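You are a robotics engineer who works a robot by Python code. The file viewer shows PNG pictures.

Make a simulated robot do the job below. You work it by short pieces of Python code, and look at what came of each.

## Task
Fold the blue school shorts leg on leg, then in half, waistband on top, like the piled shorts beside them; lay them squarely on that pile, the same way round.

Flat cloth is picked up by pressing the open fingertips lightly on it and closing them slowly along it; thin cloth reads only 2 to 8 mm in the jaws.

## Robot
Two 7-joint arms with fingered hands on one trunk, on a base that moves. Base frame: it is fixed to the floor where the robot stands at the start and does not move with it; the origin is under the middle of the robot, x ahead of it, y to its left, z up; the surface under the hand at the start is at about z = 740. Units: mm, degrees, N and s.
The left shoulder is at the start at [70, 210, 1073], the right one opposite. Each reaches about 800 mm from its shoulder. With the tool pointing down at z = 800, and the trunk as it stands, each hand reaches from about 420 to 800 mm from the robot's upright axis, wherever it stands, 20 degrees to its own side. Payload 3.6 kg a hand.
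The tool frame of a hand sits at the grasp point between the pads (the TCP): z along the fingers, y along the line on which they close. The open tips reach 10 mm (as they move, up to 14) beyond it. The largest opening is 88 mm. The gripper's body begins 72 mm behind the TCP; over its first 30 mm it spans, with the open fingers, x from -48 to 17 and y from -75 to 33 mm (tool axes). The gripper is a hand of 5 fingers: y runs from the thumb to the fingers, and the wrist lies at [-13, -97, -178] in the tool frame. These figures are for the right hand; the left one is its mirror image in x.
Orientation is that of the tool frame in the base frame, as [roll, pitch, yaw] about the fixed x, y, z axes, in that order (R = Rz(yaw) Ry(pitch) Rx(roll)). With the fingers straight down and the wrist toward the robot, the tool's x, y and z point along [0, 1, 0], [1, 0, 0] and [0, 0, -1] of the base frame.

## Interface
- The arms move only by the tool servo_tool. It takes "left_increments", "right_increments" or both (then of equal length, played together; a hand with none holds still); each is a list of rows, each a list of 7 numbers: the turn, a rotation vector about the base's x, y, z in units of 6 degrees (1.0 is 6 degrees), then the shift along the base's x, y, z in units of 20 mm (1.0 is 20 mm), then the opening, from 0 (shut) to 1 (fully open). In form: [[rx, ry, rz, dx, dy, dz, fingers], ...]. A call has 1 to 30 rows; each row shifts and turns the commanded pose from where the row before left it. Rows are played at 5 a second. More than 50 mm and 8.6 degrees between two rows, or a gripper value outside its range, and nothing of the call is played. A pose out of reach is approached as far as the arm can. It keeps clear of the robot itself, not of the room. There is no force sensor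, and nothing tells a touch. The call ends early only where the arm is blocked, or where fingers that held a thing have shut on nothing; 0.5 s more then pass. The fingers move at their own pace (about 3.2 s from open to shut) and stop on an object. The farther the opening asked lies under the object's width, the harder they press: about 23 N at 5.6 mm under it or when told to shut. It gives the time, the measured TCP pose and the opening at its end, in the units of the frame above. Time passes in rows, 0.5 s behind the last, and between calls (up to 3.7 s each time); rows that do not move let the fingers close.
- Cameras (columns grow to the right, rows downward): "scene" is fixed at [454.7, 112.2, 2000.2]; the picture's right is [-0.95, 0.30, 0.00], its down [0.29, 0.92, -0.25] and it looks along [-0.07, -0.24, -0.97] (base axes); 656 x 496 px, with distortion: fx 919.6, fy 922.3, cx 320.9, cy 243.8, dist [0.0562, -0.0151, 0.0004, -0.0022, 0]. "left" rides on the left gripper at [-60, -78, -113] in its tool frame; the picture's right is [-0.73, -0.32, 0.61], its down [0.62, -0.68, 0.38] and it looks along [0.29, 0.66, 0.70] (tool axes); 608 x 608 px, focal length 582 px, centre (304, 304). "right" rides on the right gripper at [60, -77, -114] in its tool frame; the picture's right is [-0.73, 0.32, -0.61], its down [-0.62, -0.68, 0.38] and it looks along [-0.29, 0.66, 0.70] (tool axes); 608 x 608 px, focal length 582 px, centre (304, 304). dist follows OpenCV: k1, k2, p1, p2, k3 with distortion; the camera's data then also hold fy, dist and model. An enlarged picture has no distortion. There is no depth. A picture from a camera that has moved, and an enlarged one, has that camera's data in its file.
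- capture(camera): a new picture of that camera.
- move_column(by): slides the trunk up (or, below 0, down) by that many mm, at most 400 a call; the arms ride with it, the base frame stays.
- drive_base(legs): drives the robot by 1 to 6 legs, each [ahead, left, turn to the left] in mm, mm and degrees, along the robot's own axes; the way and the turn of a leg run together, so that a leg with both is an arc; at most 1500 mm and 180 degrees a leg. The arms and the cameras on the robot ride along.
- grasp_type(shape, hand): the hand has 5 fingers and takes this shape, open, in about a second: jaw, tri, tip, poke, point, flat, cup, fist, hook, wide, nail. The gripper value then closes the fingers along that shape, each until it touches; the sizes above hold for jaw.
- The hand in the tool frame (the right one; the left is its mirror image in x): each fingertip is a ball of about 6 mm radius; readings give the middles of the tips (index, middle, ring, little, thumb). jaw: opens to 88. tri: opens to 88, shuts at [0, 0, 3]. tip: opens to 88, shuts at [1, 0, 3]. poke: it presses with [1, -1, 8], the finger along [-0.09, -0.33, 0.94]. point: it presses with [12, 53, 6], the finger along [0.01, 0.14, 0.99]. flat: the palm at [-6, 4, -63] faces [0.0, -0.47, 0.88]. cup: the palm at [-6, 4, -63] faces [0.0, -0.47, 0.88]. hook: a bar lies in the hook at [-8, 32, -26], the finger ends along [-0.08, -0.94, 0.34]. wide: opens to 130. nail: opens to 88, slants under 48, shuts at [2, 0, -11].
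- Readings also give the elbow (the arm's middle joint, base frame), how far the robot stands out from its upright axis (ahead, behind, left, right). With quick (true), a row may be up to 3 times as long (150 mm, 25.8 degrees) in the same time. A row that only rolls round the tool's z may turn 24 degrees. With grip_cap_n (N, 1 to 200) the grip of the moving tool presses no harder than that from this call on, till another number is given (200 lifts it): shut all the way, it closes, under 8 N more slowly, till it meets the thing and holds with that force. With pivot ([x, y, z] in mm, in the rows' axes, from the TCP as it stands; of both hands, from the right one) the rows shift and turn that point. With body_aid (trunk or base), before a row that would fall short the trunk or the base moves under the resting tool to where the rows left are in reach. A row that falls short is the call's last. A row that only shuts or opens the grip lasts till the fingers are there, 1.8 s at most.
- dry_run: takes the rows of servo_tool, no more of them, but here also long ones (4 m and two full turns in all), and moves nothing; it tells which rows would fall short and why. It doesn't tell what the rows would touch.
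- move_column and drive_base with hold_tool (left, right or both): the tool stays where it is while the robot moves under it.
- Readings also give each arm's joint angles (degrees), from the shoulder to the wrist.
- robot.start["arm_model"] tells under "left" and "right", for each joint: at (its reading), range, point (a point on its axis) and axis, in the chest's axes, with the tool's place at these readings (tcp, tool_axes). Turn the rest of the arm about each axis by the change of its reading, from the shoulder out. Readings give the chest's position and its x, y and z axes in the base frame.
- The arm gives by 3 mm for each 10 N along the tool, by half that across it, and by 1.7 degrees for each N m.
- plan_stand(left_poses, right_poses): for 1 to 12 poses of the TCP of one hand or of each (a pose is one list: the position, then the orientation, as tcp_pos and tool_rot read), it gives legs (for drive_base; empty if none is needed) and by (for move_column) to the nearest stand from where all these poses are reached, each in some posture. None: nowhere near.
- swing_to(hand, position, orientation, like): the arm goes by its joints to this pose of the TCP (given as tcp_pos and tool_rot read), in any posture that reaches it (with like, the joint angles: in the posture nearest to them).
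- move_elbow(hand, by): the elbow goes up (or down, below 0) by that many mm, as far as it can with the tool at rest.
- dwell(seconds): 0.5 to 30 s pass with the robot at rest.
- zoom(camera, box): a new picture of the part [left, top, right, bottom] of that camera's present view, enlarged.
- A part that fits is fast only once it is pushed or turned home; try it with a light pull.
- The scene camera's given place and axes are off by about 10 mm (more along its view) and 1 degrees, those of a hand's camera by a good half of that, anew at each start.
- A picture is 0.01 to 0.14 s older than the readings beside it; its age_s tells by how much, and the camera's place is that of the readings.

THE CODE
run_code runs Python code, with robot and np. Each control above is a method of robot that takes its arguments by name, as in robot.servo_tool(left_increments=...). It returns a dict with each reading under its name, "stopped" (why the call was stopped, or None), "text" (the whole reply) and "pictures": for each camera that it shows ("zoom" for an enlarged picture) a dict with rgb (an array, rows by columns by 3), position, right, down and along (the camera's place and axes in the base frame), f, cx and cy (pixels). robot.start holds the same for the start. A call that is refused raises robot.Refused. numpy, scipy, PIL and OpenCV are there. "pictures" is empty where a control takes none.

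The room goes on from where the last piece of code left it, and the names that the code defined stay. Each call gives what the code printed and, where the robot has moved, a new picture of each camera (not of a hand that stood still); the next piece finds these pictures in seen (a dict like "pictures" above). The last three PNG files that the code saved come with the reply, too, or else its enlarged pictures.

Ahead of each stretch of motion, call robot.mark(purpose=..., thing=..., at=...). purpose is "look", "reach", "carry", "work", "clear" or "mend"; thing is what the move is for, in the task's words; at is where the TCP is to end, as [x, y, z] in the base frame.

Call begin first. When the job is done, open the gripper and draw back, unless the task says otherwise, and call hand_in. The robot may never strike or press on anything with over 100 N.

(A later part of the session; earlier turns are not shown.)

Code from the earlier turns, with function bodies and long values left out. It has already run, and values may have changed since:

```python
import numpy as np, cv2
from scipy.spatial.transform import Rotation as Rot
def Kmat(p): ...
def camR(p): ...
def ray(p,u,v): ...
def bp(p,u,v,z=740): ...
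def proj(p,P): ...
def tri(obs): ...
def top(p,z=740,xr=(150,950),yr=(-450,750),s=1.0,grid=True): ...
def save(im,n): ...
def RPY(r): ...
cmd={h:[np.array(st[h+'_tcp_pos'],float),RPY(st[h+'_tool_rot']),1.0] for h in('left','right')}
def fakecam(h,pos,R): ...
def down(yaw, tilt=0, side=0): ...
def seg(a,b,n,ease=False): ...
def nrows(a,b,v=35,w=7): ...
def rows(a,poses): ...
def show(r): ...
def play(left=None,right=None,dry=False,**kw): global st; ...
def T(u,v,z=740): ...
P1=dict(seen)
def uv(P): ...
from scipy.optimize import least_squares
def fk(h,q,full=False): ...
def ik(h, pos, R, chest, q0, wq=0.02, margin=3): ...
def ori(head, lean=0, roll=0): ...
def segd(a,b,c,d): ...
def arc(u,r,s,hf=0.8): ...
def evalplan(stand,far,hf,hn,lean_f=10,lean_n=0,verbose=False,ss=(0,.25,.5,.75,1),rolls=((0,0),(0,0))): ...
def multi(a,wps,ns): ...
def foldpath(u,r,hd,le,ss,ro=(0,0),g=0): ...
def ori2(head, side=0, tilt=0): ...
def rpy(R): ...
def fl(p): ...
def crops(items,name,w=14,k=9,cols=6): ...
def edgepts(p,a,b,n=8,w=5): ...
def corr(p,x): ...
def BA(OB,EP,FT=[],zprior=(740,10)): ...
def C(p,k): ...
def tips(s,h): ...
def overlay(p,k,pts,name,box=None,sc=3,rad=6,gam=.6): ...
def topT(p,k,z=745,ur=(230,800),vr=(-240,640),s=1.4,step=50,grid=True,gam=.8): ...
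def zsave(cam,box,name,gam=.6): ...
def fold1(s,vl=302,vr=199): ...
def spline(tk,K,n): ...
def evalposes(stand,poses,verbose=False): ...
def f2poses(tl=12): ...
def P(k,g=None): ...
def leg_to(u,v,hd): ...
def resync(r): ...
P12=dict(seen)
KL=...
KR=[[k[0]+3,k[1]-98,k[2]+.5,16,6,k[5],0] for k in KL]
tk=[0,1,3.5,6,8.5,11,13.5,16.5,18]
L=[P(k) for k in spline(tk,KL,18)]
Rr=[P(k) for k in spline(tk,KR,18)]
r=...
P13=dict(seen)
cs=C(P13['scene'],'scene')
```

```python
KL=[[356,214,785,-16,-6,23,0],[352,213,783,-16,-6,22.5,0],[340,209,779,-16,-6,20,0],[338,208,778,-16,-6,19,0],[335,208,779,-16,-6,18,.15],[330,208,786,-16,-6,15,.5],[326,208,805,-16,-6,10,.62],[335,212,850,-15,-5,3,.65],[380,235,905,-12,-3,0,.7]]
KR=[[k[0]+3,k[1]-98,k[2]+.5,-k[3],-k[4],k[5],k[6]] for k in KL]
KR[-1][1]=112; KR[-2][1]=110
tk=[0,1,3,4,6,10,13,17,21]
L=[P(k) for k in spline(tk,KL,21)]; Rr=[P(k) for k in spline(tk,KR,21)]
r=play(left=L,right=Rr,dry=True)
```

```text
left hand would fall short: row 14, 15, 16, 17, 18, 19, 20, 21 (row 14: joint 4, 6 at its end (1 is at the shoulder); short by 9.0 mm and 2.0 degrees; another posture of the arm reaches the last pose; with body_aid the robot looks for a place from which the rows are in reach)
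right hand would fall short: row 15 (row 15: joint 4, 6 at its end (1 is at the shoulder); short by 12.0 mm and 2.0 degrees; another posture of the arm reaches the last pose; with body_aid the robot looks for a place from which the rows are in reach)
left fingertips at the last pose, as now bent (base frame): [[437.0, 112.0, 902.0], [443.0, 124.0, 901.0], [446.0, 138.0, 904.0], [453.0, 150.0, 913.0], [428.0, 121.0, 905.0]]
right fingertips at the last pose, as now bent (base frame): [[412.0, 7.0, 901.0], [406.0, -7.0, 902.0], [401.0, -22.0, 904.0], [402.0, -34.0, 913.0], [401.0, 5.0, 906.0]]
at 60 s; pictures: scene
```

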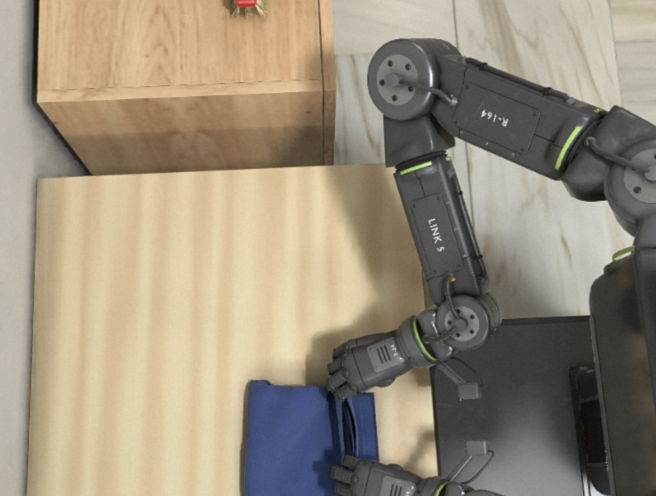

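```python
KL=[[356,214,785,-16,-6,23,0],[352,213,783,-16,-6,22.5,0],[340,209,779,-16,-6,20,0],[338,208,778,-16,-6,19,0],[335,208,779,-16,-6,18,.15],[330,208,785,-16,-6,14,.5],[328,208,792,-16,-6,10,.65]]
KR=[[k[0]+3,k[1]-98,k[2]+.5,-k[3],-k[4],k[5],k[6]] for k in KL]
tk=[0,1,3,4,6,11,14]
L=[P(k) for k in spline(tk,KL,14)]; Rr=[P(k) for k in spline(tk,KR,14)]
r=play(left=L,right=Rr,dry=True)
if 'every row' in r['text']:
    robot.mark(purpose='work',thing='blue shorts, lay waistband on hems and let go',at=fl(L[-1][0]))
    r=play(left=L,right=Rr)
print(uv(bp(C(P1['left'],'left'),5,597,20)))
```

```text
every row is in reach
left fingertips at the last pose, as now bent (base frame): [[379.0, 99.0, 791.0], [386.0, 111.0, 790.0], [390.0, 126.0, 791.0], [397.0, 138.0, 799.0], [370.0, 109.0, 792.0]]
right fingertips at the last pose, as now bent (base frame): [[362.0, 20.0, 791.0], [357.0, 6.0, 790.0], [352.0, -9.0, 790.0], [353.0, -22.0, 799.0], [350.0, 18.0, 794.0]]
left [372.0, 109.3, 792.2] [170.0, 6.3, 58.2] grip 57.5 q [-8.4, 13.8, -34.4, 141.2, -6.2, -80.7, 24.0] elb [137.0, 410.0, 801.0] err [-0.3 -1.3  0.2]
right [348.3, 15.0, 792.4] [170.0, -6.2, 90.1] grip 57.5 q [67.8, 43.8, -109.2, 141.9, 4.8, -79.2, 98.2] elb [186.0, -300.0, 1003.0] err [-0.2 -0.5 -0.1]
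t 63.5 stopped None chest [18.6, 165.7, 1102.6] base [20.8, 166.5, -15.6]
[-121.2 1924.    20. ]
at 64 s; pictures: scene, right, left
```

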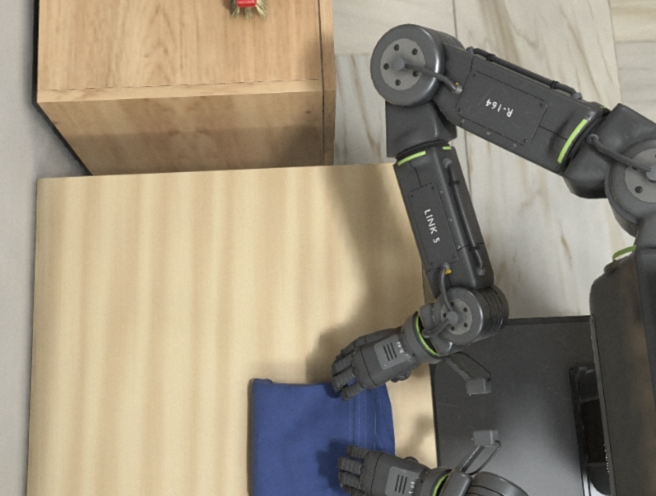

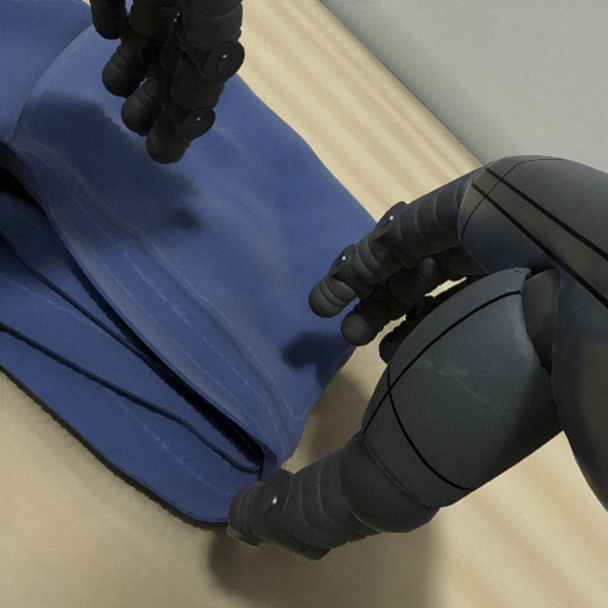

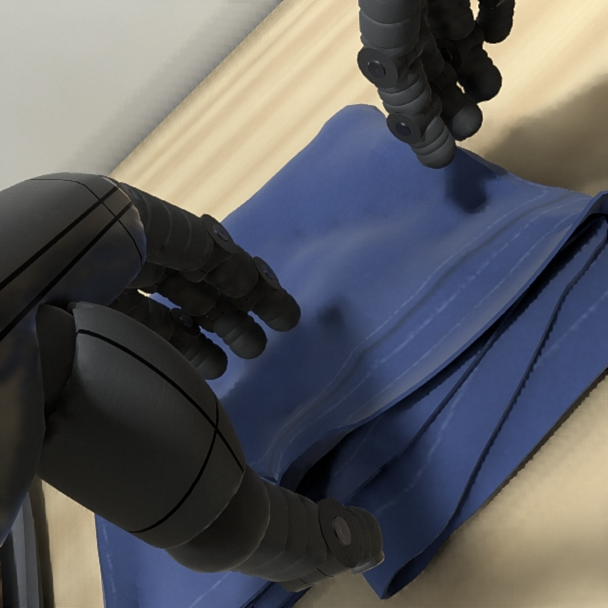

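```python
P14=dict(seen)
kw=dict(ur=(260,560),vr=(60,380),s=1.5,step=20)
save(np.hstack([topT(P14[k],k,760,gam=.65,**kw) for k in('scene','left','right')]),'m.png')
zsave('scene',[220,350,420,496],'a.png')
cs=C(P14['scene'],'scene'); print(uv(bp(cs,251,400,760)),uv(bp(cs,249,480,760)))
def f3poses(dv,du=0): return [(h,T(u,v+dv_+(0 if h=='right' else 145),z),ori2(8*sg,4*sg,t)) for h,sg in(('left',-1),('right',1)) for u,v,dv_,z,t in dv]
print('pick')
for zc in (1103,1160,1200): print(zc,evalposes((-25,165,0,zc),f3poses([(480,125,0,752,-8),(460,125,0,752,-8),(420,125,0,860,-5),(385,125,0,965,0)])))
print('place')
for su in (-80,-110):
  for zc in (1103,1160,1200): print(su,zc,evalposes((su,430,0,zc),f3poses([(305,125,262,965,0),(300,125,262,930,-3),(400,125,262,850,-10),(480,125,262,790,-20)])))
```

```text
[490.4 119.4 760. ] [495.7 222.  760. ]
pick
1103 [0, 0, 0, 0, 0, 0, 0, 0]
1160 [0, 0, 0, 0, 0, 0, 0, 0]
1200 [0, 0, 0, 0, 0, 0, 0, 0]
place
-80 1103 [15, 14, 0, 0, 0, 0, 0, 0]
-80 1160 [18, 11, 0, 0, 0, 0, 0, 0]
-80 1200 [13, 3, 0, 0, 0, 0, 0, 0]
-110 1103 [0, 0, 0, 0, 0, 0, 0, 0]
-110 1160 [0, 0, 0, 0, 0, 0, 0, 0]
-110 1200 [0, 0, 0, 0, 0, 0, 0, 0]
at 64 s; pictures: m.png, a.png
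```

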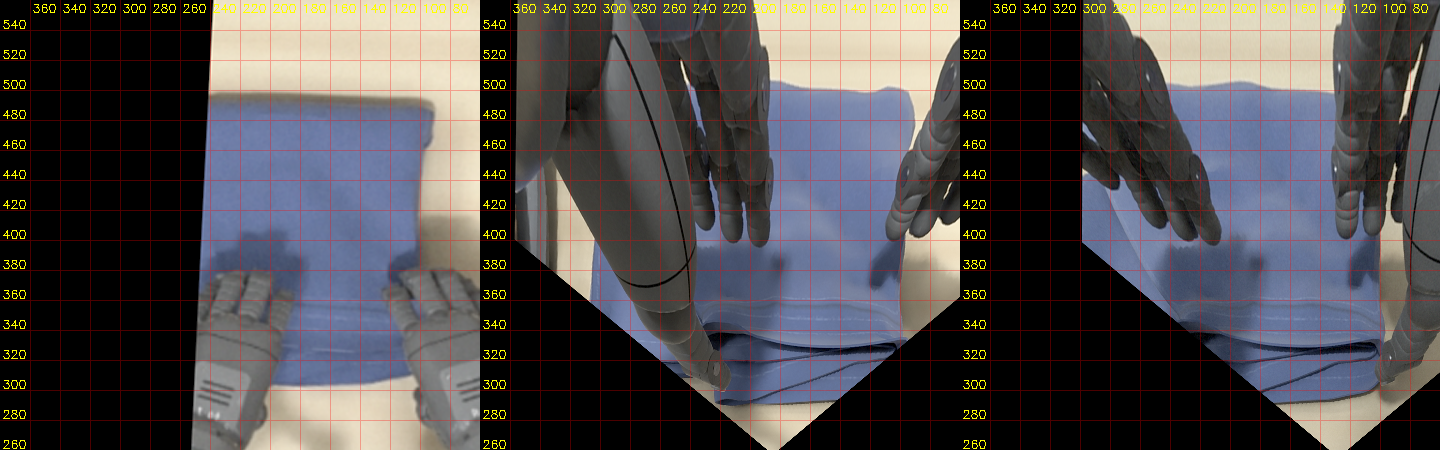

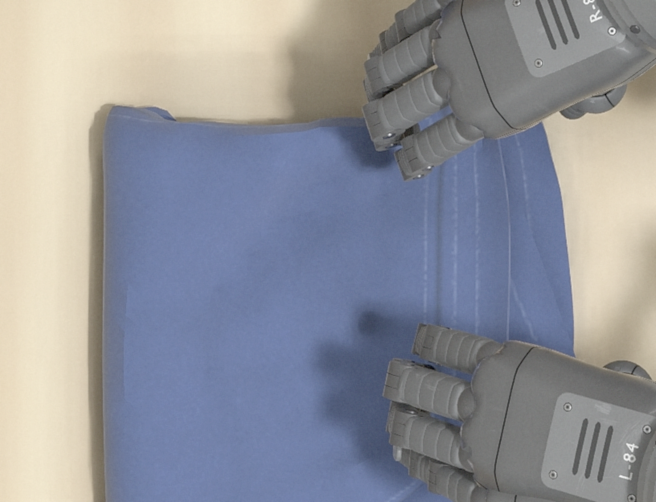

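```python
KL=[[328,208,792,-16,-6,10,.65],[332,209,799,-16,-6,8,.65],[360,220,826,-14,-5,3,.66],[425,248,830,-10,-4,-6,.69],[466,263,806,-8,-3,-11,.7],[471,265,792,-8,-3,-12,.7]]
KR=[[331,110,792.5,16,6,10,.65],[335,110,799,16,6,8,.65],[362,114,826,14,5,3,.66],[422,124,830,10,4,-6,.69],[461,130,806,8,3,-11,.7],[465,130,792,8,3,-12,.7]]
tk=[0,1,4,7,10,12]
L=[P(k) for k in spline(tk,KL,12)]; Rr=[P(k) for k in spline(tk,KR,12)]
FL=[[471,265,756,-8,-3,-12,.7],[443,267,755,-8,-3,-25,0],[425,267,830,-8,-3,-18,0],[400,267,900,-8,-3,-10,0],[390,267,960,-8,-3,-5,0]]
FR=[[k[0]-6,k[1]-137,k[2],8,3,k[5],k[6]] for k in FL]
r=play(left=L+[P(k) for k in FL],right=Rr+[P(k) for k in FR],dry=True)
```

```text
left hand would fall short: row 1, 2, 3, 4, 5, 6, 7, 8, 9, 10, 11, 12, 13, 14, 15, 16, 17 (row 1: joint 6 at its end (1 is at the shoulder); short by 5.0 mm and 1.0 degrees; another posture of the arm reaches the last pose; with body_aid the robot looks for a place from which the rows are in reach)
left fingertips at the last pose, as now bent (base frame): [[476.0, 131.0, 954.0], [482.0, 144.0, 953.0], [489.0, 156.0, 956.0], [497.0, 168.0, 966.0], [415.0, 164.0, 960.0]]
right fingertips at the last pose, as now bent (base frame): [[439.0, 20.0, 954.0], [437.0, 6.0, 953.0], [436.0, -8.0, 955.0], [437.0, -22.0, 966.0], [370.0, 24.0, 960.0]]
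at 64 s; pictures: scene
```

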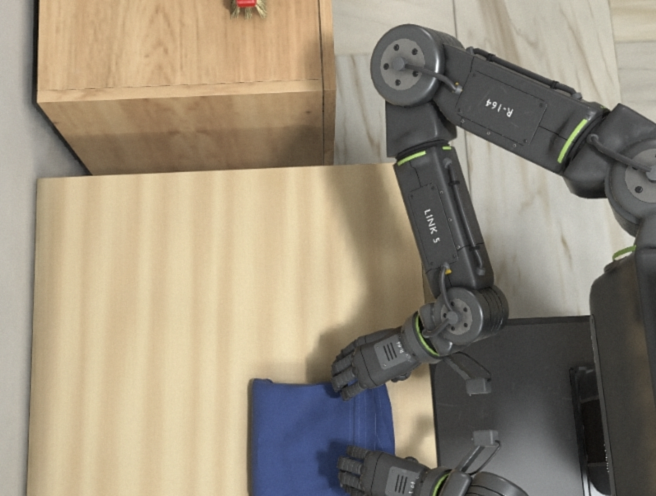

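```python
robot.mark(purpose='reach',thing='folded blue shorts',at=fl(L[-1][0]))
r=robot.move_elbow(hand='left',by=210); st=r; show(r); print(r['text'][:300])
r=play(left=L+[P(k) for k in FL],right=Rr+[P(k) for k in FR],dry=True)
```

```text
left [371.2, 109.0, 792.4] [170.3, 5.9, 58.1] grip 57.5 q [-19.9, -7.2, -23.6, 141.1, -8.9, -77.5, -1.3] elb [52.0, 323.0, 809.0] err [-1.1 -1.6  0.4]
right [347.5, 14.3, 792.8] [170.0, -6.2, 90.1] grip 57.5 q [67.8, 43.8, -109.2, 141.9, 4.8, -79.1, 98.2] elb [185.0, -300.0, 1004.0] err [-1.  -1.2  0.3]
t 64.7 stopped None chest [17.7, 164.9, 1103.2] base [20.7, 166.5, -15.7]
time_s: 64.7
left_tcp_pos: [371.2, 109.0, 792.4]
left_tool_rot: [170.3, 5.9, 58.1]
left_grip_width: 57.5
left_shape: jaw
left_fingertips: [[-3.8, 33.5, 3.1], [8.9, 34.5, 2.8], [23.1, 34.9, 0.7], [36.2, 37.0, -10.7], [0.2, -35.8, 3.6]]
left_joint angles: [-19.9, -7.2, -23.6, 141.1, -8.9, -77.5, -1.3]
left hand would fall short: row 1, 2, 3, 4, 5, 6, 7, 8, 9, 10, 11, 12, 13, 14, 15, 16, 17 (row 1: the arm would meet the robot's body; short by 3.0 mm and 1.0 degrees; another posture of the arm reaches the last pose; with body_aid the robot looks for a place from which the rows are in reach)
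left fingertips at the last pose, as now bent (base frame): [[476.0, 131.0, 954.0], [482.0, 144.0, 953.0], [489.0, 156.0, 956.0], [497.0, 168.0, 966.0], [415.0, 164.0, 960.0]]
right fingertips at the last pose, as now bent (base frame): [[439.0, 20.0, 954.0], [437.0, 6.0, 953.0], [436.0, -8.0, 955.0], [437.0, -21.0, 966.0], [370.0, 24.0, 960.0]]
at 65 s; pictures: scene
```

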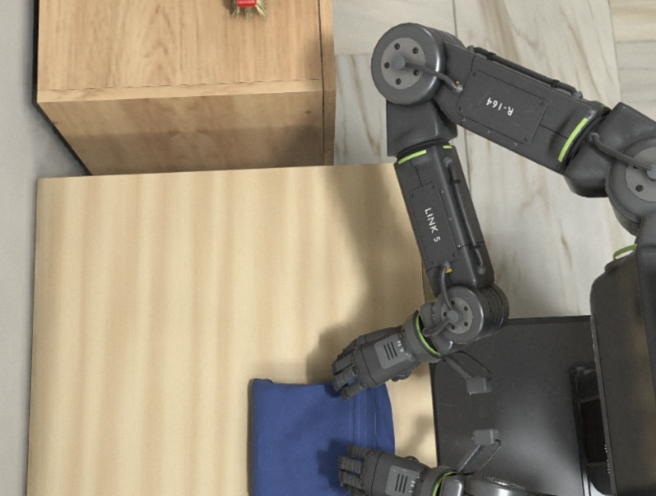

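```python
def world(h,q,ch):
    Rz=Rot.from_euler('z',ch[3],degrees=True).as_matrix(); Pp,Rt,pts=fk(h,q,True)
    Pp=Rz@Pp+ch[:3]; Rt=Rz@Rt; return Pp,Rt,[Rz@x+ch[:3] for x in pts]
q0=np.array(st['left_joint angles'])
for dz in (0,60):
    ch=np.array([*st['chest position'],-15.7])+[0,0,dz,0]
    tgt=P([455,265,850,-8,-3,-8,.7])
    qg,e,_=ik('left',tgt[0],tgt[1],ch,np.array([75,45,-90,110,60,-60,40.])); print(dz,qg.round(),e)
    for t in np.linspace(0,1,9):
        Pp,Rt,pts=world('left',q0+(qg-q0)*t,ch)
        print(uv(Pp).round(),'thumb',uv(Pp+Rt@[0,-36,9]).round(),'cam',uv(Pp+Rt@[-67,-93,-130]).round(),'elb',uv(pts[3]).round(),(Rt[:,2]).round(2))
Rt=cmd['right'][1].as_matrix(); print(uv(cmd['right'][0]+Rt@[67,-93,-130]))
```

```text
0 [ 76.  44. -87. 117.  53. -75.  69.] 0.006968618269993926
[326. 207. 794.] thumb [293. 215. 779.] cam [201. 185. 912.] elb [-38. 324. 809.] [ 0.1  -0.18 -0.98]
[346. 149. 832.] thumb [316. 160. 813.] cam [210. 160. 938.] elb [ 22. 355. 796.] [ 0.11 -0.32 -0.94]
[349. 107. 853.] thumb [321. 121. 833.] cam [213. 143. 955.] elb [ 84. 386. 799.] [ 0.07 -0.38 -0.92]
[346.  86. 857.] thumb [320. 103. 838.] cam [218. 134. 962.] elb [144. 417. 817.] [ 0.02 -0.37 -0.93]
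[350.  86. 848.] thumb [323. 106. 832.] cam [229. 134. 963.] elb [195. 448. 848.] [-0.03 -0.29 -0.96]
[364. 108. 836.] thumb [336. 129. 822.] cam [251. 142. 962.] elb [236. 480. 892.] [-0.06 -0.19 -0.98]
[390. 149. 828.] thumb [359. 168. 819.] cam [284. 157. 964.] elb [264. 510. 942.] [-0.09 -0.08 -0.99]
[422. 203. 832.] thumb [388. 216. 826.] cam [326. 182. 974.] elb [276. 539. 996.] [-0.12 -0.01 -0.99]
[455. 265. 850.] thumb [418. 270. 846.] cam [373. 216. 995.] elb [ 274.  567. 1049.] [-0.15  0.01 -0.99]
60 [ 69.  43. -89. 113.  45. -70.  70.] 0.007843169081161923
[326. 207. 854.] thumb [293. 215. 839.] cam [201. 185. 972.] elb [-38. 324. 869.] [ 0.1  -0.18 -0.98]
[344. 149. 885.] thumb [314. 159. 867.] cam [209. 158. 993.] elb [ 17. 354. 857.] [ 0.11 -0.31 -0.94]
[346. 106. 901.] thumb [318. 120. 881.] cam [ 212.  138. 1005.] elb [ 74. 384. 857.] [ 0.07 -0.37 -0.93]
[343.  83. 900.] thumb [316. 100. 881.] cam [ 215.  128. 1007.] elb [129. 415. 872.] [ 0.01 -0.36 -0.93]
[346.  82. 885.] thumb [318. 101. 868.] cam [ 225.  126. 1001.] elb [178. 445. 898.] [-0.03 -0.29 -0.96]
[359. 102. 865.] thumb [331. 122. 852.] cam [246. 134. 993.] elb [219. 476. 935.] [-0.07 -0.19 -0.98]
[384. 142. 848.] thumb [353. 160. 839.] cam [279. 151. 986.] elb [248. 505. 979.] [-0.1  -0.09 -0.99]
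[418. 198. 842.] thumb [384. 211. 836.] cam [323. 178. 985.] elb [ 265.  534. 1028.] [-0.12 -0.02 -0.99]
[455. 265. 850.] thumb [418. 270. 846.] cam [373. 216. 995.] elb [ 268.  562. 1076.] [-0.15  0.01 -0.99]
[206.1 131.3 910.8]
at 65 s; pictures: none, as the robot has not moved
```

```python
def tryp(KL,KR,tk,n):
    L=[P(k) for k in spline(tk,KL,n)]; Rr=[P(k) for k in spline(tk,KR,n)]
    r=robot.dry_run(left_increments=rows(cmd['left'],L+[P(k) for k in FL]),right_increments=rows(cmd['right'],Rr+[P(k) for k in FR]))
    print(r['text'].split('\nleft fingertips')[0]); return L,Rr
KR=[[331,110,792.5,16,6,10,.65],[335,110,799,16,6,8,.65],[362,112,826,14,5,3,.66],[422,118,830,10,4,-6,.69],[461,128,806,8,3,-11,.7],[465,130,792,8,3,-12,.7]]
tk=[0,1,4,9,14,17]
for name,mid in dict(a=[[334,210,799,-17,-6,13,.65],[380,225,826,-20,-6,18,.66],[450,250,826,-25,-6,12,.69],[470,263,806,-14,-4,-5,.7]],
   b=[[334,210,799,-19,-6,12,.65],[380,225,826,-30,-8,15,.66],[450,250,826,-40,-10,5,.69],[470,263,806,-20,-5,-8,.7]],
   c=[[336,210,797,-16,-6,12,.65],[390,230,815,-14,-6,20,.66],[470,260,815,-10,-6,20,.69],[475,265,806,-8,-4,0,.7]]).items():
    KL=[[328,208,792,-16,-6,10,.65]]+mid+[[471,265,792,-8,-3,-12,.7]]
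    print(name); tryp(KL,KR,tk,17)
# wrist bend against elbow swivel
def swivel(h,pos,R,ch,q):
    out=[]
    for q3 in range(-10,-121,-15):
        Rz=Rot.from_euler('z',ch[3],degrees=True).as_matrix(); p=Rz.T@(pos-ch[:3]); Rd=Rz.T@R.as_matrix()
        def f(x):
            Pp,Rt=fk(h,x); return np.r_[Pp-p,150*(Rt@Rd.T-np.eye(3)).ravel(),x[2]-q3]
        q=least_squares(f,q).x; out.append((q3,int(q[5]),int(world(h,q,ch)[2][3][2])))
    return out
ch=np.array([*st['chest position'],-15.7])
for k in ([328,208,792,-16,-6,10,0],[450,250,826,-25,-6,12,0],[450,250,826,-40,-10,5,0],[471,265,792,-8,-3,-12,0],[443,267,755,-8,-3,-25,0]):
    w=P(k); print(k,swivel('left',w[0],w[1],ch,q0))
```

```text
a
every row is in reach
b
every row is in reach
c
every row is in reach
[328, 208, 792, -16, -6, 10, 0] [(-10, -69, 934), (-25, -78, 803), (-40, -81, 810), (-55, -82, 846), (-70, -82, 886), (-85, -81, 927), (-100, -81, 970), (-115, -80, 1019)]
[450, 250, 826, -25, -6, 12, 0] [(-10, -84, 804), (-25, -75, 834), (-40, -67, 883), (-55, -61, 930), (-70, -56, 971), (-85, -52, 1010), (-100, -48, 1047), (-115, -45, 1087)]
[450, 250, 826, -40, -10, 5, 0] [(-10, -92, 822), (-25, -79, 857), (-40, -67, 904), (-55, -57, 949), (-70, -49, 989), (-85, -42, 1026), (-100, -35, 1062), (-115, -28, 1100)]
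[471, 265, 792, -8, -3, -12, 0] [(-10, -102, 828), (-25, -100, 843), (-40, -93, 881), (-55, -86, 925), (-70, -78, 969), (-85, -71, 1013), (-100, -63, 1056), (-115, -55, 1101)]
[443, 267, 755, -8, -3, -25, 0] [(-10, -109, 828), (-25, -106, 841), (-40, -99, 873), (-55, -91, 914), (-70, -82, 956), (-85, -74, 997), (-100, -66, 1039), (-115, -56, 1083)]
at 65 s; pictures: scene
```

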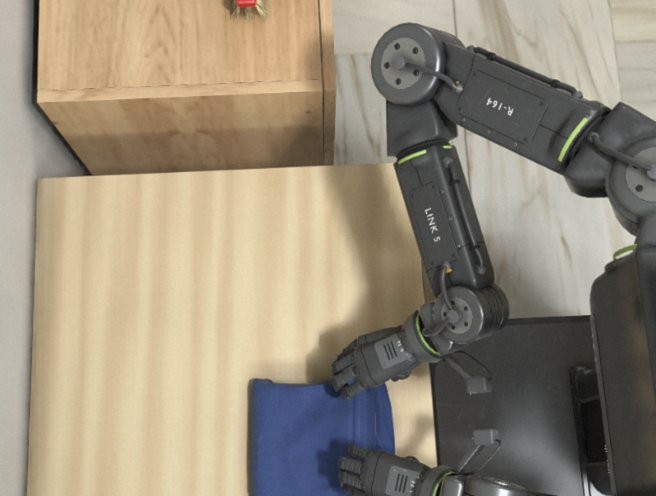

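```python
KL=[[328,208,792,-16,-6,10,.65],[334,210,800,-17,-6,13,.65],[380,225,828,-20,-6,17,.66],[448,250,826,-23,-6,10,.69],[468,263,806,-13,-4,-6,.7],[471,265,792,-8,-3,-12,.7]]
L,Rr=tryp(KL,KR,tk,17)
robot.mark(purpose='reach',thing='folded blue shorts',at=fl(L[-1][0]))
r=play(left=L,right=Rr)
for h in('left','right'): print([uv(t).tolist() for t in tips(st,h)])
```

```text
every row is in reach
left [524.4, 125.3, 791.9] [-167.9, 3.0, 66.2] grip 62.9 q [54.0, 37.3, -66.7, 107.8, 44.4, -81.0, 55.6] elb [395.0, 449.0, 960.0] err [-1.  -1.2 -0.1]
right [482.8, -2.4, 792.1] [-168.3, -3.1, 82.0] grip 62.0 q [85.6, 28.7, -106.2, 105.0, 55.6, -63.8, 80.5] elb [264.0, -250.0, 1074.0] err [-0.  -0.6  0.1]
t 68.7 stopped None chest [19.9, 165.7, 1103.1] base [20.7, 166.5, -15.7]
[[504.0, 252.8, 782.1], [507.4, 267.4, 780.6], [508.9, 281.0, 782.2], [513.8, 293.7, 792.8], [433.6, 269.0, 796.6]]
[[498.2, 139.2, 782.4], [500.4, 125.6, 781.2], [504.8, 112.4, 783.2], [507.2, 100.6, 792.6], [428.0, 124.5, 796.3]]
at 69 s; pictures: scene, right, left
```

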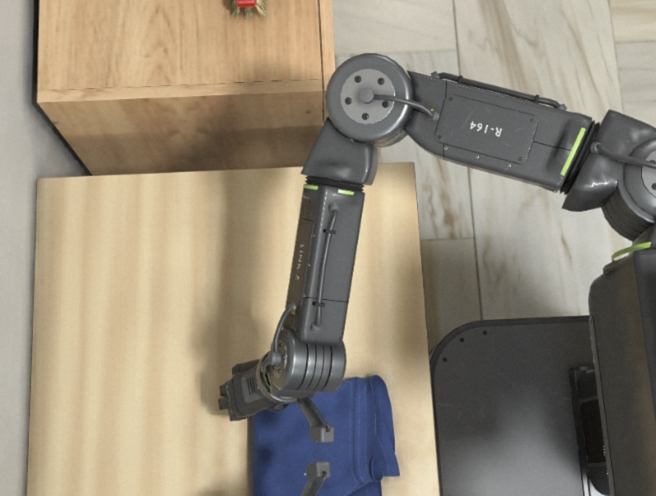

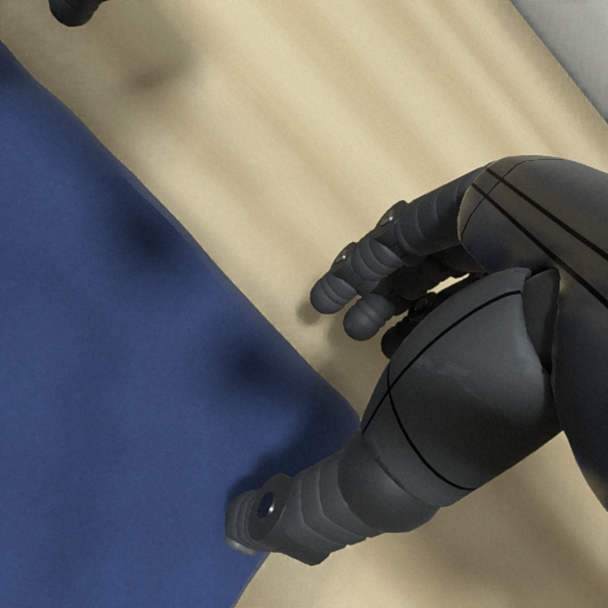

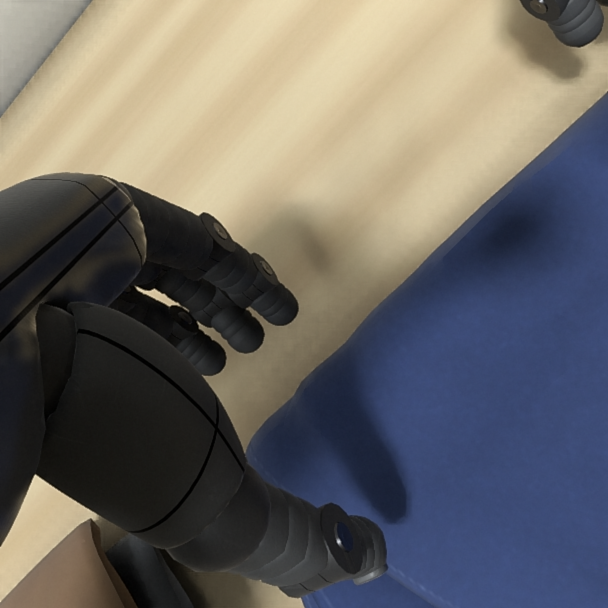

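```python
P15=dict(seen)
kw=dict(ur=(280,560),vr=(60,380),s=1.5,step=20)
save(np.hstack([topT(P15[k],k,758,gam=.65,**kw) for k in('scene','left','right')]),'m.png')
zsave('scene',[220,350,420,496],'a.png')
cl=C(P15['left'],'left');cr=C(P15['right'],'right')
for c,ps in((cl,[(248,448),(300,386),(360,330),(480,208),(606,92)]),(cr,[(359,415),(300,355),(200,250),(100,140),(2,45)])):
    print([uv(bp(c,*p,758))[:2].tolist() for p in ps])
```

```text
[[488.1, 297.8], [491.0, 269.8], [490.2, 242.1], [491.2, 188.5], [489.4, 140.2]]
[[489.3, 99.3], [489.5, 129.6], [490.8, 178.4], [493.2, 224.8], [492.2, 264.0]]
at 69 s; pictures: m.png, a.png
```

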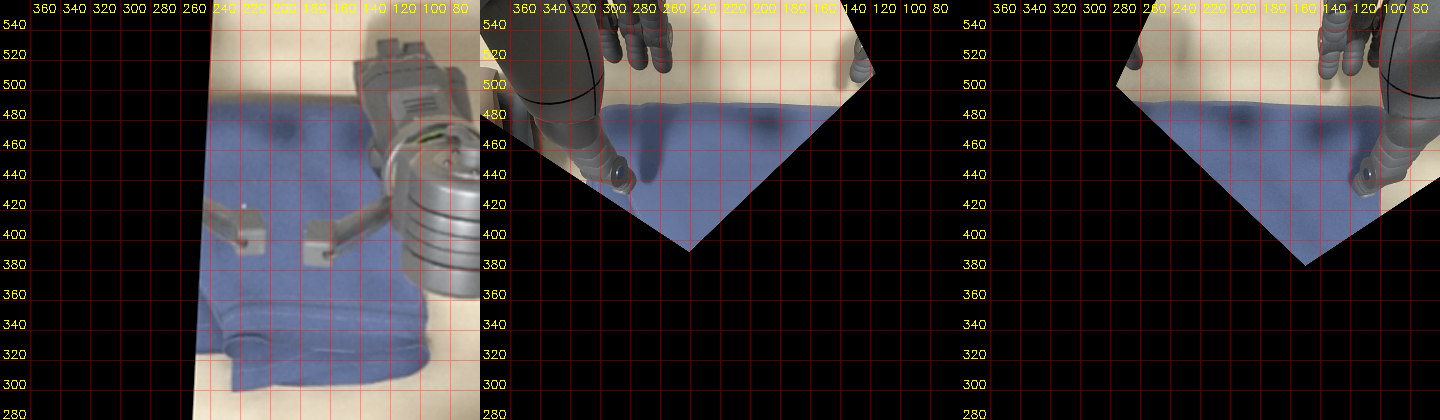

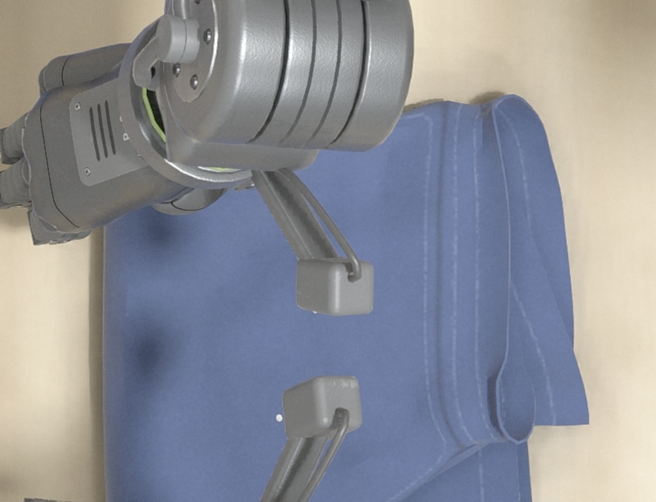

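```python
KL=[[471,265,792,-8,-3,-12,.7],[470,265,777,-8,-3,-12,.7],[469,265,758,-8,-3,-12,.7],[469,265,755.5,-8,-3,-12,.7],[457,266,754.5,-8,-3,-18,.38],[442,267,754,-8,-3,-25,0],[442,267,754,-8,-3,-25,0]]
KR=[[465,130,792,8,3,-12,.7],[467,131,777,8,3,-12,.7],[468,131,758,8,3,-12,.7],[468,131,755.5,8,3,-12,.7],[456,130,754.5,8,3,-18,.38],[441,129,754,8,3,-25,0],[441,129,754,8,3,-25,0]]
tk=[0,2,5,7,13,20,23]
L=[P(k) for k in spline(tk,KL,23)]; Rr=[P(k) for k in spline(tk,KR,23)]
r=robot.dry_run(left_increments=rows(cmd['left'],L),right_increments=rows(cmd['right'],Rr)); print(r['text'][:200])
if 'every row' in r['text']:
    robot.mark(purpose='reach',thing='folded blue shorts, pinch folded edge',at=fl(L[-1][0]))
    r=play(left=L,right=Rr)
    for h in('left','right'): print(r[h+'_fingertips'],[uv(t).tolist() for t in tips(st,h)])
```

```text
every row is in reach
left fingertips at the last pose, as now bent (base frame): [[525.0, 117.0, 735.0], [531.0, 130.0, 735.0], [537.0, 142.0, 737.0], [548.0, 152.0, 746.0], [466.0, 150.0, 766.0]]
ri
left [498.0, 134.6, 755.4] [-155.3, 3.2, 66.2] grip 10.3 q [72.1, 37.4, -93.3, 101.4, 63.7, -70.1, 60.7] elb [424.0, 440.0, 1021.0] err [-0.1 -1.7  1.4]
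right [459.9, 3.9, 755.2] [-155.1, -3.1, 82.3] grip 10.9 q [82.1, 25.5, -106.3, 96.8, 69.1, -64.0, 70.4] elb [272.0, -235.0, 1055.0] err [0.4 0.1 1.2]
t 73.8 stopped None chest [19.7, 166.0, 1103.0] base [20.7, 166.5, -15.7]
[[-5.5, 13.9, 3.9], [8.7, 12.0, 2.9], [22.2, 9.4, 1.0], [35.9, 9.1, -10.0], [-2.5, -1.8, -0.6]] [[452.5, 257.9, 746.4], [453.1, 272.2, 747.3], [453.5, 285.9, 749.3], [459.7, 299.4, 758.7], [440.7, 263.1, 756.8]]
[[2.5, 13.4, 3.2], [-8.3, 11.9, 3.4], [-23.7, 9.0, 1.7], [-36.2, 9.2, -9.7], [2.0, -1.9, -0.2]] [[451.7, 133.7, 746.8], [451.8, 122.8, 746.7], [452.1, 107.1, 748.6], [458.8, 94.9, 758.2], [439.5, 130.9, 756.3]]
at 74 s; pictures: scene, right, left
```

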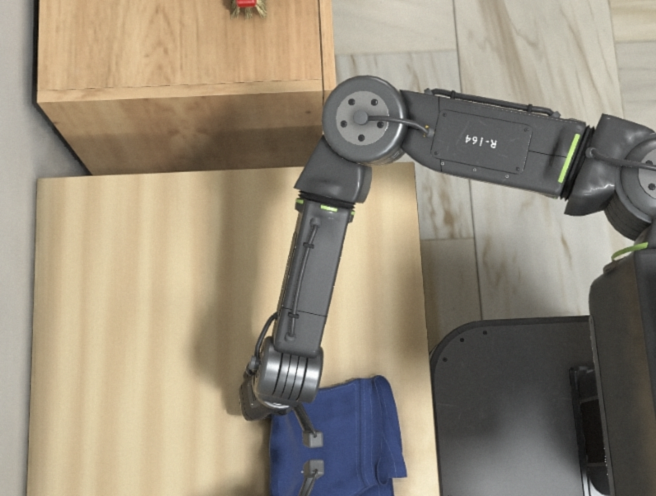

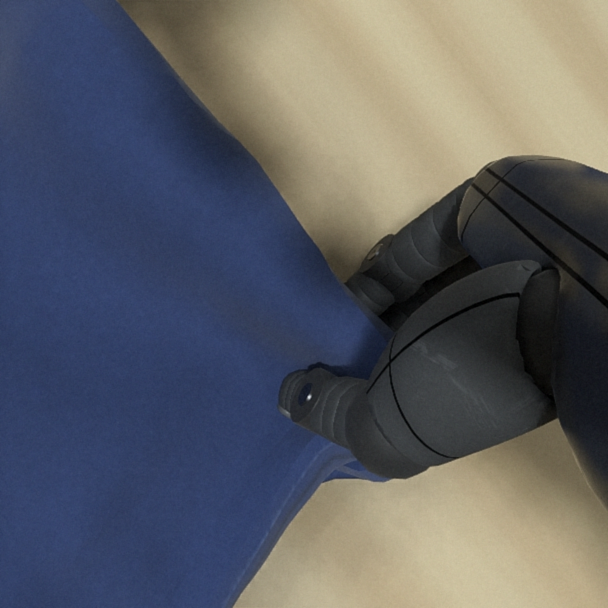

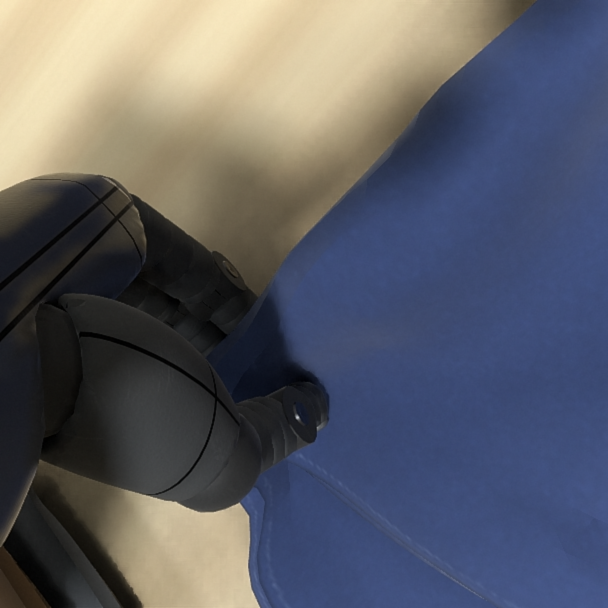

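```python
P16=dict(seen)
KL=[[442,267,754,-8,-3,-25,0],[440,267,764,-8,-3,-24,0],[422,267,820,-8,-3,-17,0],[402,267,885,-8,-3,-9,0],[392,267,935,-8,-3,-4,0],[390,267,945,-8,-3,-3,0]]
KR=[[k[0]-1,k[1]-138,k[2],8,3,k[5],0] for k in KL]
tk=[0,1.5,5,9,12.5,14]
L=[P(k) for k in spline(tk,KL,14)]; Rr=[P(k) for k in spline(tk,KR,14)]
r=robot.dry_run(left_increments=rows(cmd['left'],L),right_increments=rows(cmd['right'],Rr)); print(r['text'][:200])
if 'every row' in r['text']:
    robot.mark(purpose='carry',thing='folded blue shorts',at=fl(T(470,528,785)))
    r=play(left=L,right=Rr)
```

```text
every row is in reach
left fingertips at the last pose, as now bent (base frame): [[460.0, 142.0, 941.0], [462.0, 154.0, 941.0], [464.0, 167.0, 942.0], [471.0, 179.0, 952.0], [446.0, 148.0, 946.0]]
ri
left [447.6, 148.8, 945.3] [-176.9, 3.2, 66.1] grip 10.0 q [113.9, 47.2, -109.8, 136.7, 65.0, -69.8, 88.5] elb [402.0, 491.0, 1188.0] err [-0.4 -1.7  0.3]
right [409.5, 17.7, 945.1] [-177.0, -2.9, 82.1] grip 8.1 q [116.3, 31.9, -110.8, 131.7, 66.7, -69.6, 99.1] elb [231.0, -257.0, 1216.0] err [ 0.1 -0.3  0.1]
t 77.3 stopped None chest [19.6, 166.0, 1103.9] base [20.7, 166.5, -15.7]
at 78 s; pictures: scene, right, left
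```

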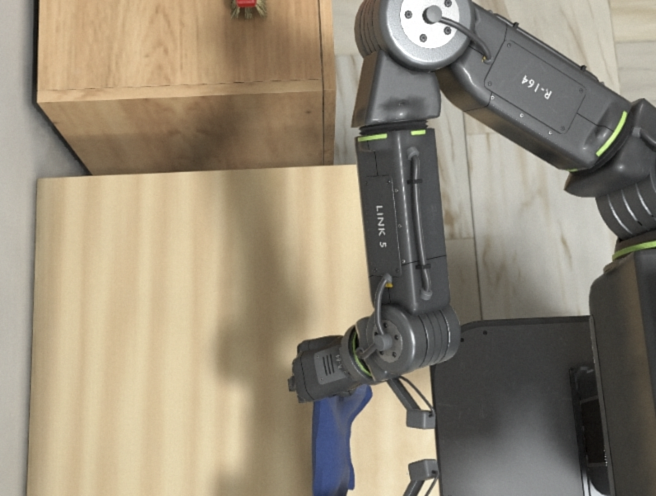

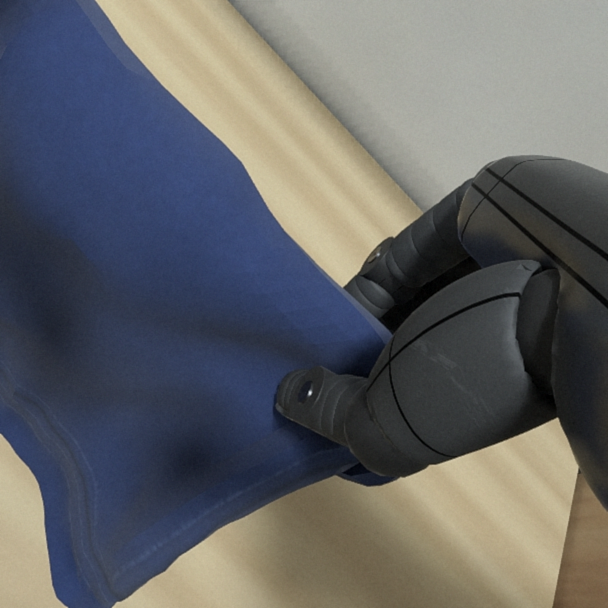

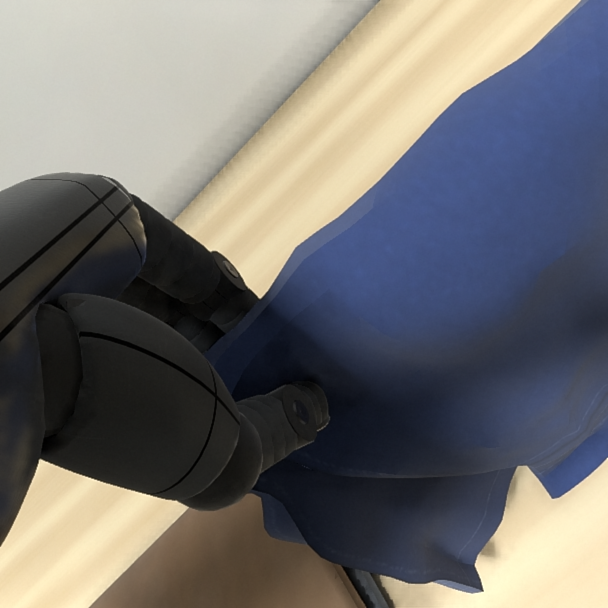

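```python
P17=dict(seen)
cl=C(P17['left'],'left');cr=C(P17['right'],'right');cs=C(P17['scene'],'scene')
for p in [(483,592),(553,498),(528,466)]: print(p,[uv(bp(cl,*p,z)).round().tolist() for z in(760,780,800,820)])
for p in [(60,598),(110,604),(0,435)]: print(p,[uv(bp(cr,*p,z)).round().tolist() for z in(760,780,800,820)])
for p in [(371,389),(354,487)]: print(p,[uv(bp(cs,*p,z)).round().tolist() for z in(760,780,800,820)])
print(tri([(cl,553,498),(cs,354,487)]))
zsave('scene',[280,370,440,496],'a.png')
save(np.hstack([((P17[k]['rgb']/255.)**.55*255).astype(np.uint8) for k in('left','right')]),'b.png')
```

```text
(483, 592) [[362.0, 299.0, 760.0], [359.0, 294.0, 780.0], [355.0, 289.0, 800.0], [352.0, 284.0, 820.0]]
(553, 498) [[374.0, 244.0, 760.0], [370.0, 242.0, 780.0], [366.0, 241.0, 800.0], [362.0, 239.0, 820.0]]
(528, 466) [[393.0, 242.0, 760.0], [388.0, 241.0, 780.0], [382.0, 240.0, 800.0], [376.0, 238.0, 820.0]]
(60, 598) [[341.0, 114.0, 760.0], [338.0, 118.0, 780.0], [335.0, 121.0, 800.0], [333.0, 125.0, 820.0]]
(110, 604) [[351.0, 93.0, 760.0], [348.0, 98.0, 780.0], [345.0, 103.0, 800.0], [341.0, 108.0, 820.0]]
(0, 435) [[377.0, 185.0, 760.0], [372.0, 185.0, 780.0], [367.0, 184.0, 800.0], [362.0, 183.0, 820.0]]
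(371, 389) [[329.0, 113.0, 760.0], [330.0, 115.0, 780.0], [332.0, 116.0, 800.0], [333.0, 118.0, 820.0]]
(354, 487) [[359.0, 238.0, 760.0], [360.0, 237.0, 780.0], [361.0, 237.0, 800.0], [361.0, 237.0, 820.0]]
(array([412.47741896, 130.59134939, 822.65569024]), [array([ 1.5, -2.2]), array([0.3, 0.8])])
at 82 s; pictures: a.png, b.png
```

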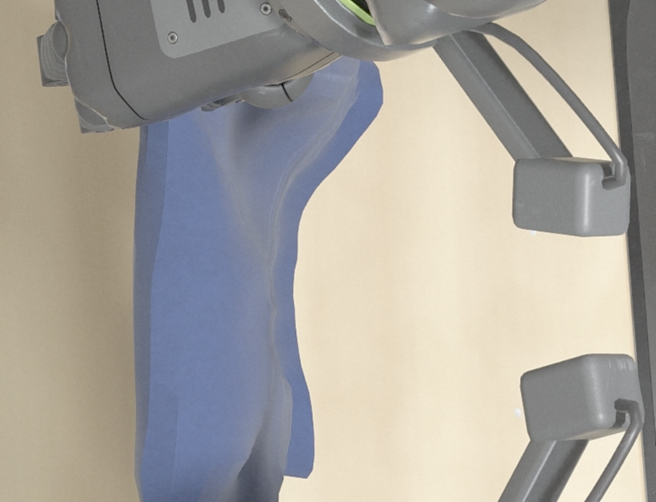

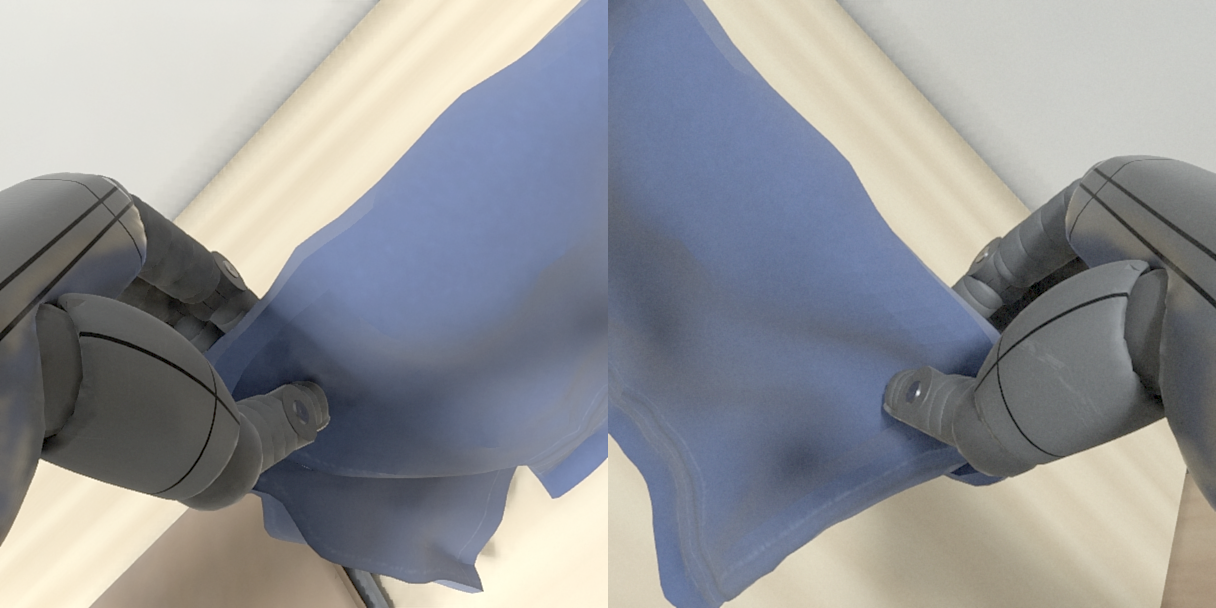

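```python
b0=uv([*st['robot x, y, heading'][:2],0])
lg=leg_to(b0[0]-68,b0[1]+259,0.4); print(b0,lg)
robot.mark(purpose='carry',thing='folded blue shorts',at=fl(T(322,526,945)))
r=robot.drive_base(legs=[lg]); st=r; resync(r); show(r)
print(uv([*r['robot x, y, heading'][:2],0]),uv(r['left_tcp_pos']),uv(r['right_tcp_pos']))
```

```text
[-25.5 165.8   0. ] [-66.8, 259.3, 0.3]
left [454.8, 414.2, 945.0] [-176.8, 3.2, 66.2] grip 10.0 q [113.8, 47.2, -109.7, 136.6, 65.1, -69.8, 88.4] elb [408.0, 756.0, 1187.0] err [0. 0. 0.]
right [417.1, 283.3, 945.3] [-176.9, -2.9, 82.3] grip 8.1 q [116.2, 31.8, -110.7, 131.6, 66.9, -69.7, 99.0] elb [239.0, 9.0, 1216.0] err [0. 0. 0.]
t 85.5 stopped None chest [26.6, 430.1, 1103.7] base [20.6, 431.1, -15.6]
[-97.8 420.4   0. ] [324.6 522.6 945. ] [324.  386.3 945.3]
at 86 s; pictures: scene, right, left
```

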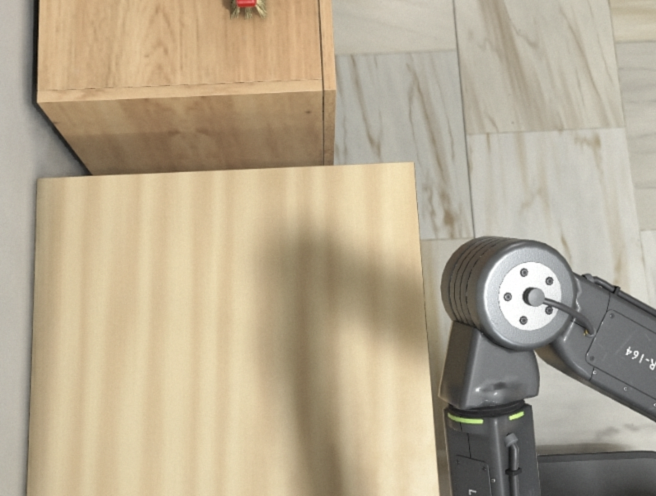

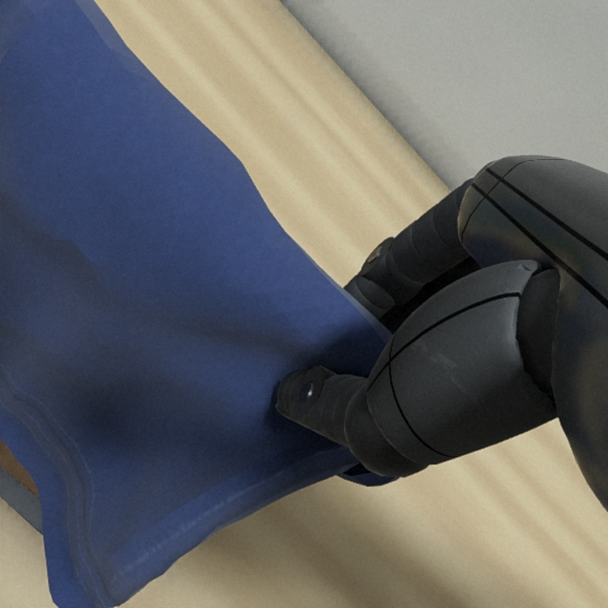

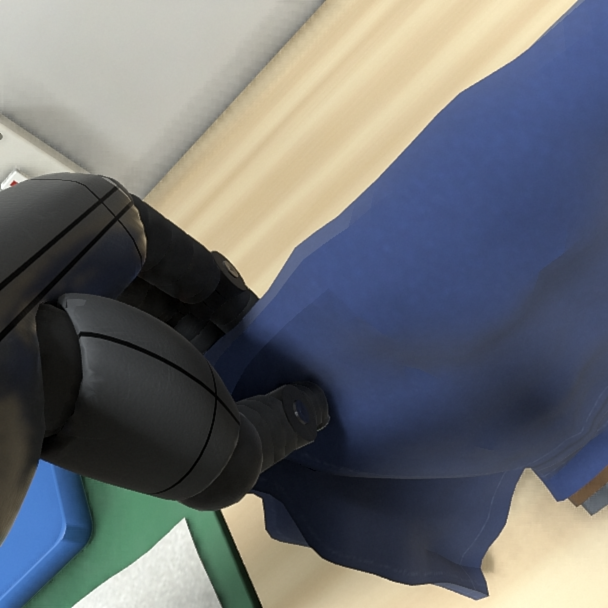

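```python
P18=dict(seen)
cl=C(P18['left'],'left');cr=C(P18['right'],'right'); cL=C(P1['left'],'left')
print(uv(bp(cl,577,506,764)),uv(bp(cL,398,445,764)),uv(bp(cl,591,515,751)),uv(bp(cL,407,448,751)))
print(uv(bp(cl,222,512,739)),uv(bp(cl,262,607,739)),uv(bp(cL,205,345,739)),uv(bp(cL,200,10,739)))
print(uv(bp(cl,325,1,739)),uv(bp(cl,148,196,739)),uv(bp(cr,281,1,739)),uv(bp(cr,445,185,739)))
KL=[[324.6,523,945,-8,-3,-3,0],[325,524,936,-8,-3,-3,0],[335,525,905,-8,-3,-6,0],[365,526,877,-8,-3,-12,0],[405,526,845,-8,-3,-19,0],[436,526,814,-8,-3,-25,0],[447,526,800,-8,-3,-28,0]]
KR=[[k[0]-.5,k[1]-136.7,k[2],8,3,k[5],0] for k in KL]
tk=[0,1,3.5,6.5,10,13.5,16]
L=[P(k) for k in spline(tk,KL,16)]; Rr=[P(k) for k in spline(tk,KR,16)]
r=robot.dry_run(left_increments=rows(cmd['left'],L),right_increments=rows(cmd['right'],Rr)); print(r['text'][:200])
```

```text
[298.9 495.4 764. ] [299.6 492.8 764. ] [294.6 494.1 751. ] [296.5 490.3 751. ]
[440.  683.4 739. ] [370.3 684.3 739. ] [395.6 683.3 739. ] [754.6 680.7 739. ]
[789.6 345.5 739. ] [784.8 612.8 739. ] [790.4 566.2 739. ] [788.7 314.1 739. ]
every row is in reach
left fingertips at the last pose, as now bent (base frame): [[582.0, 378.0, 790.0], [585.0, 390.0, 791.0], [589.0, 403.0, 795.0], [600.0, 413.0, 802.0], [572.0, 383.0, 801.0]]
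ri
at 87 s; pictures: scene
```

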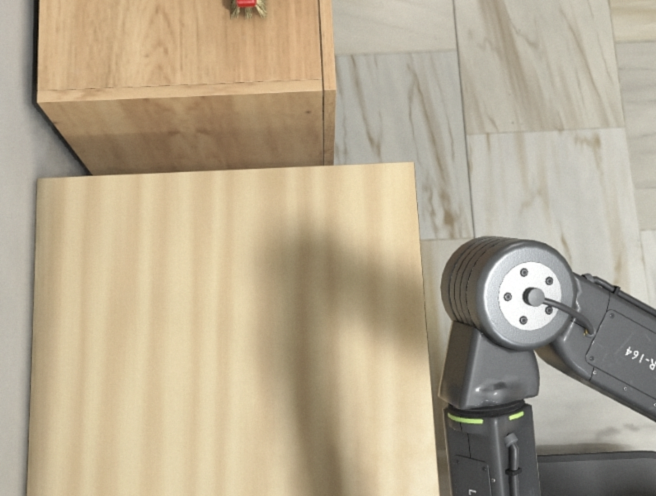

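```python
robot.mark(purpose='carry',thing='folded blue shorts, onto the pile',at=fl(T(460,526,788)))
r=play(left=L,right=Rr)
```

```text
left [572.6, 384.0, 800.1] [-151.9, 3.1, 66.4] grip 9.6 q [91.9, 27.7, -111.8, 82.7, 89.6, -61.2, 48.0] elb [453.0, 653.0, 1103.0] err [-0.9 -0.1  0.1]
right [535.7, 253.3, 800.0] [-151.7, -3.2, 82.4] grip 7.7 q [91.9, 17.3, -112.3, 77.3, 91.3, -61.2, 53.0] elb [307.0, 66.0, 1104.0] err [-0.1  0.6  0. ]
t 90.6 stopped None chest [27.8, 430.1, 1104.5] base [20.6, 431.1, -15.6]
at 91 s; pictures: scene, right, left
```

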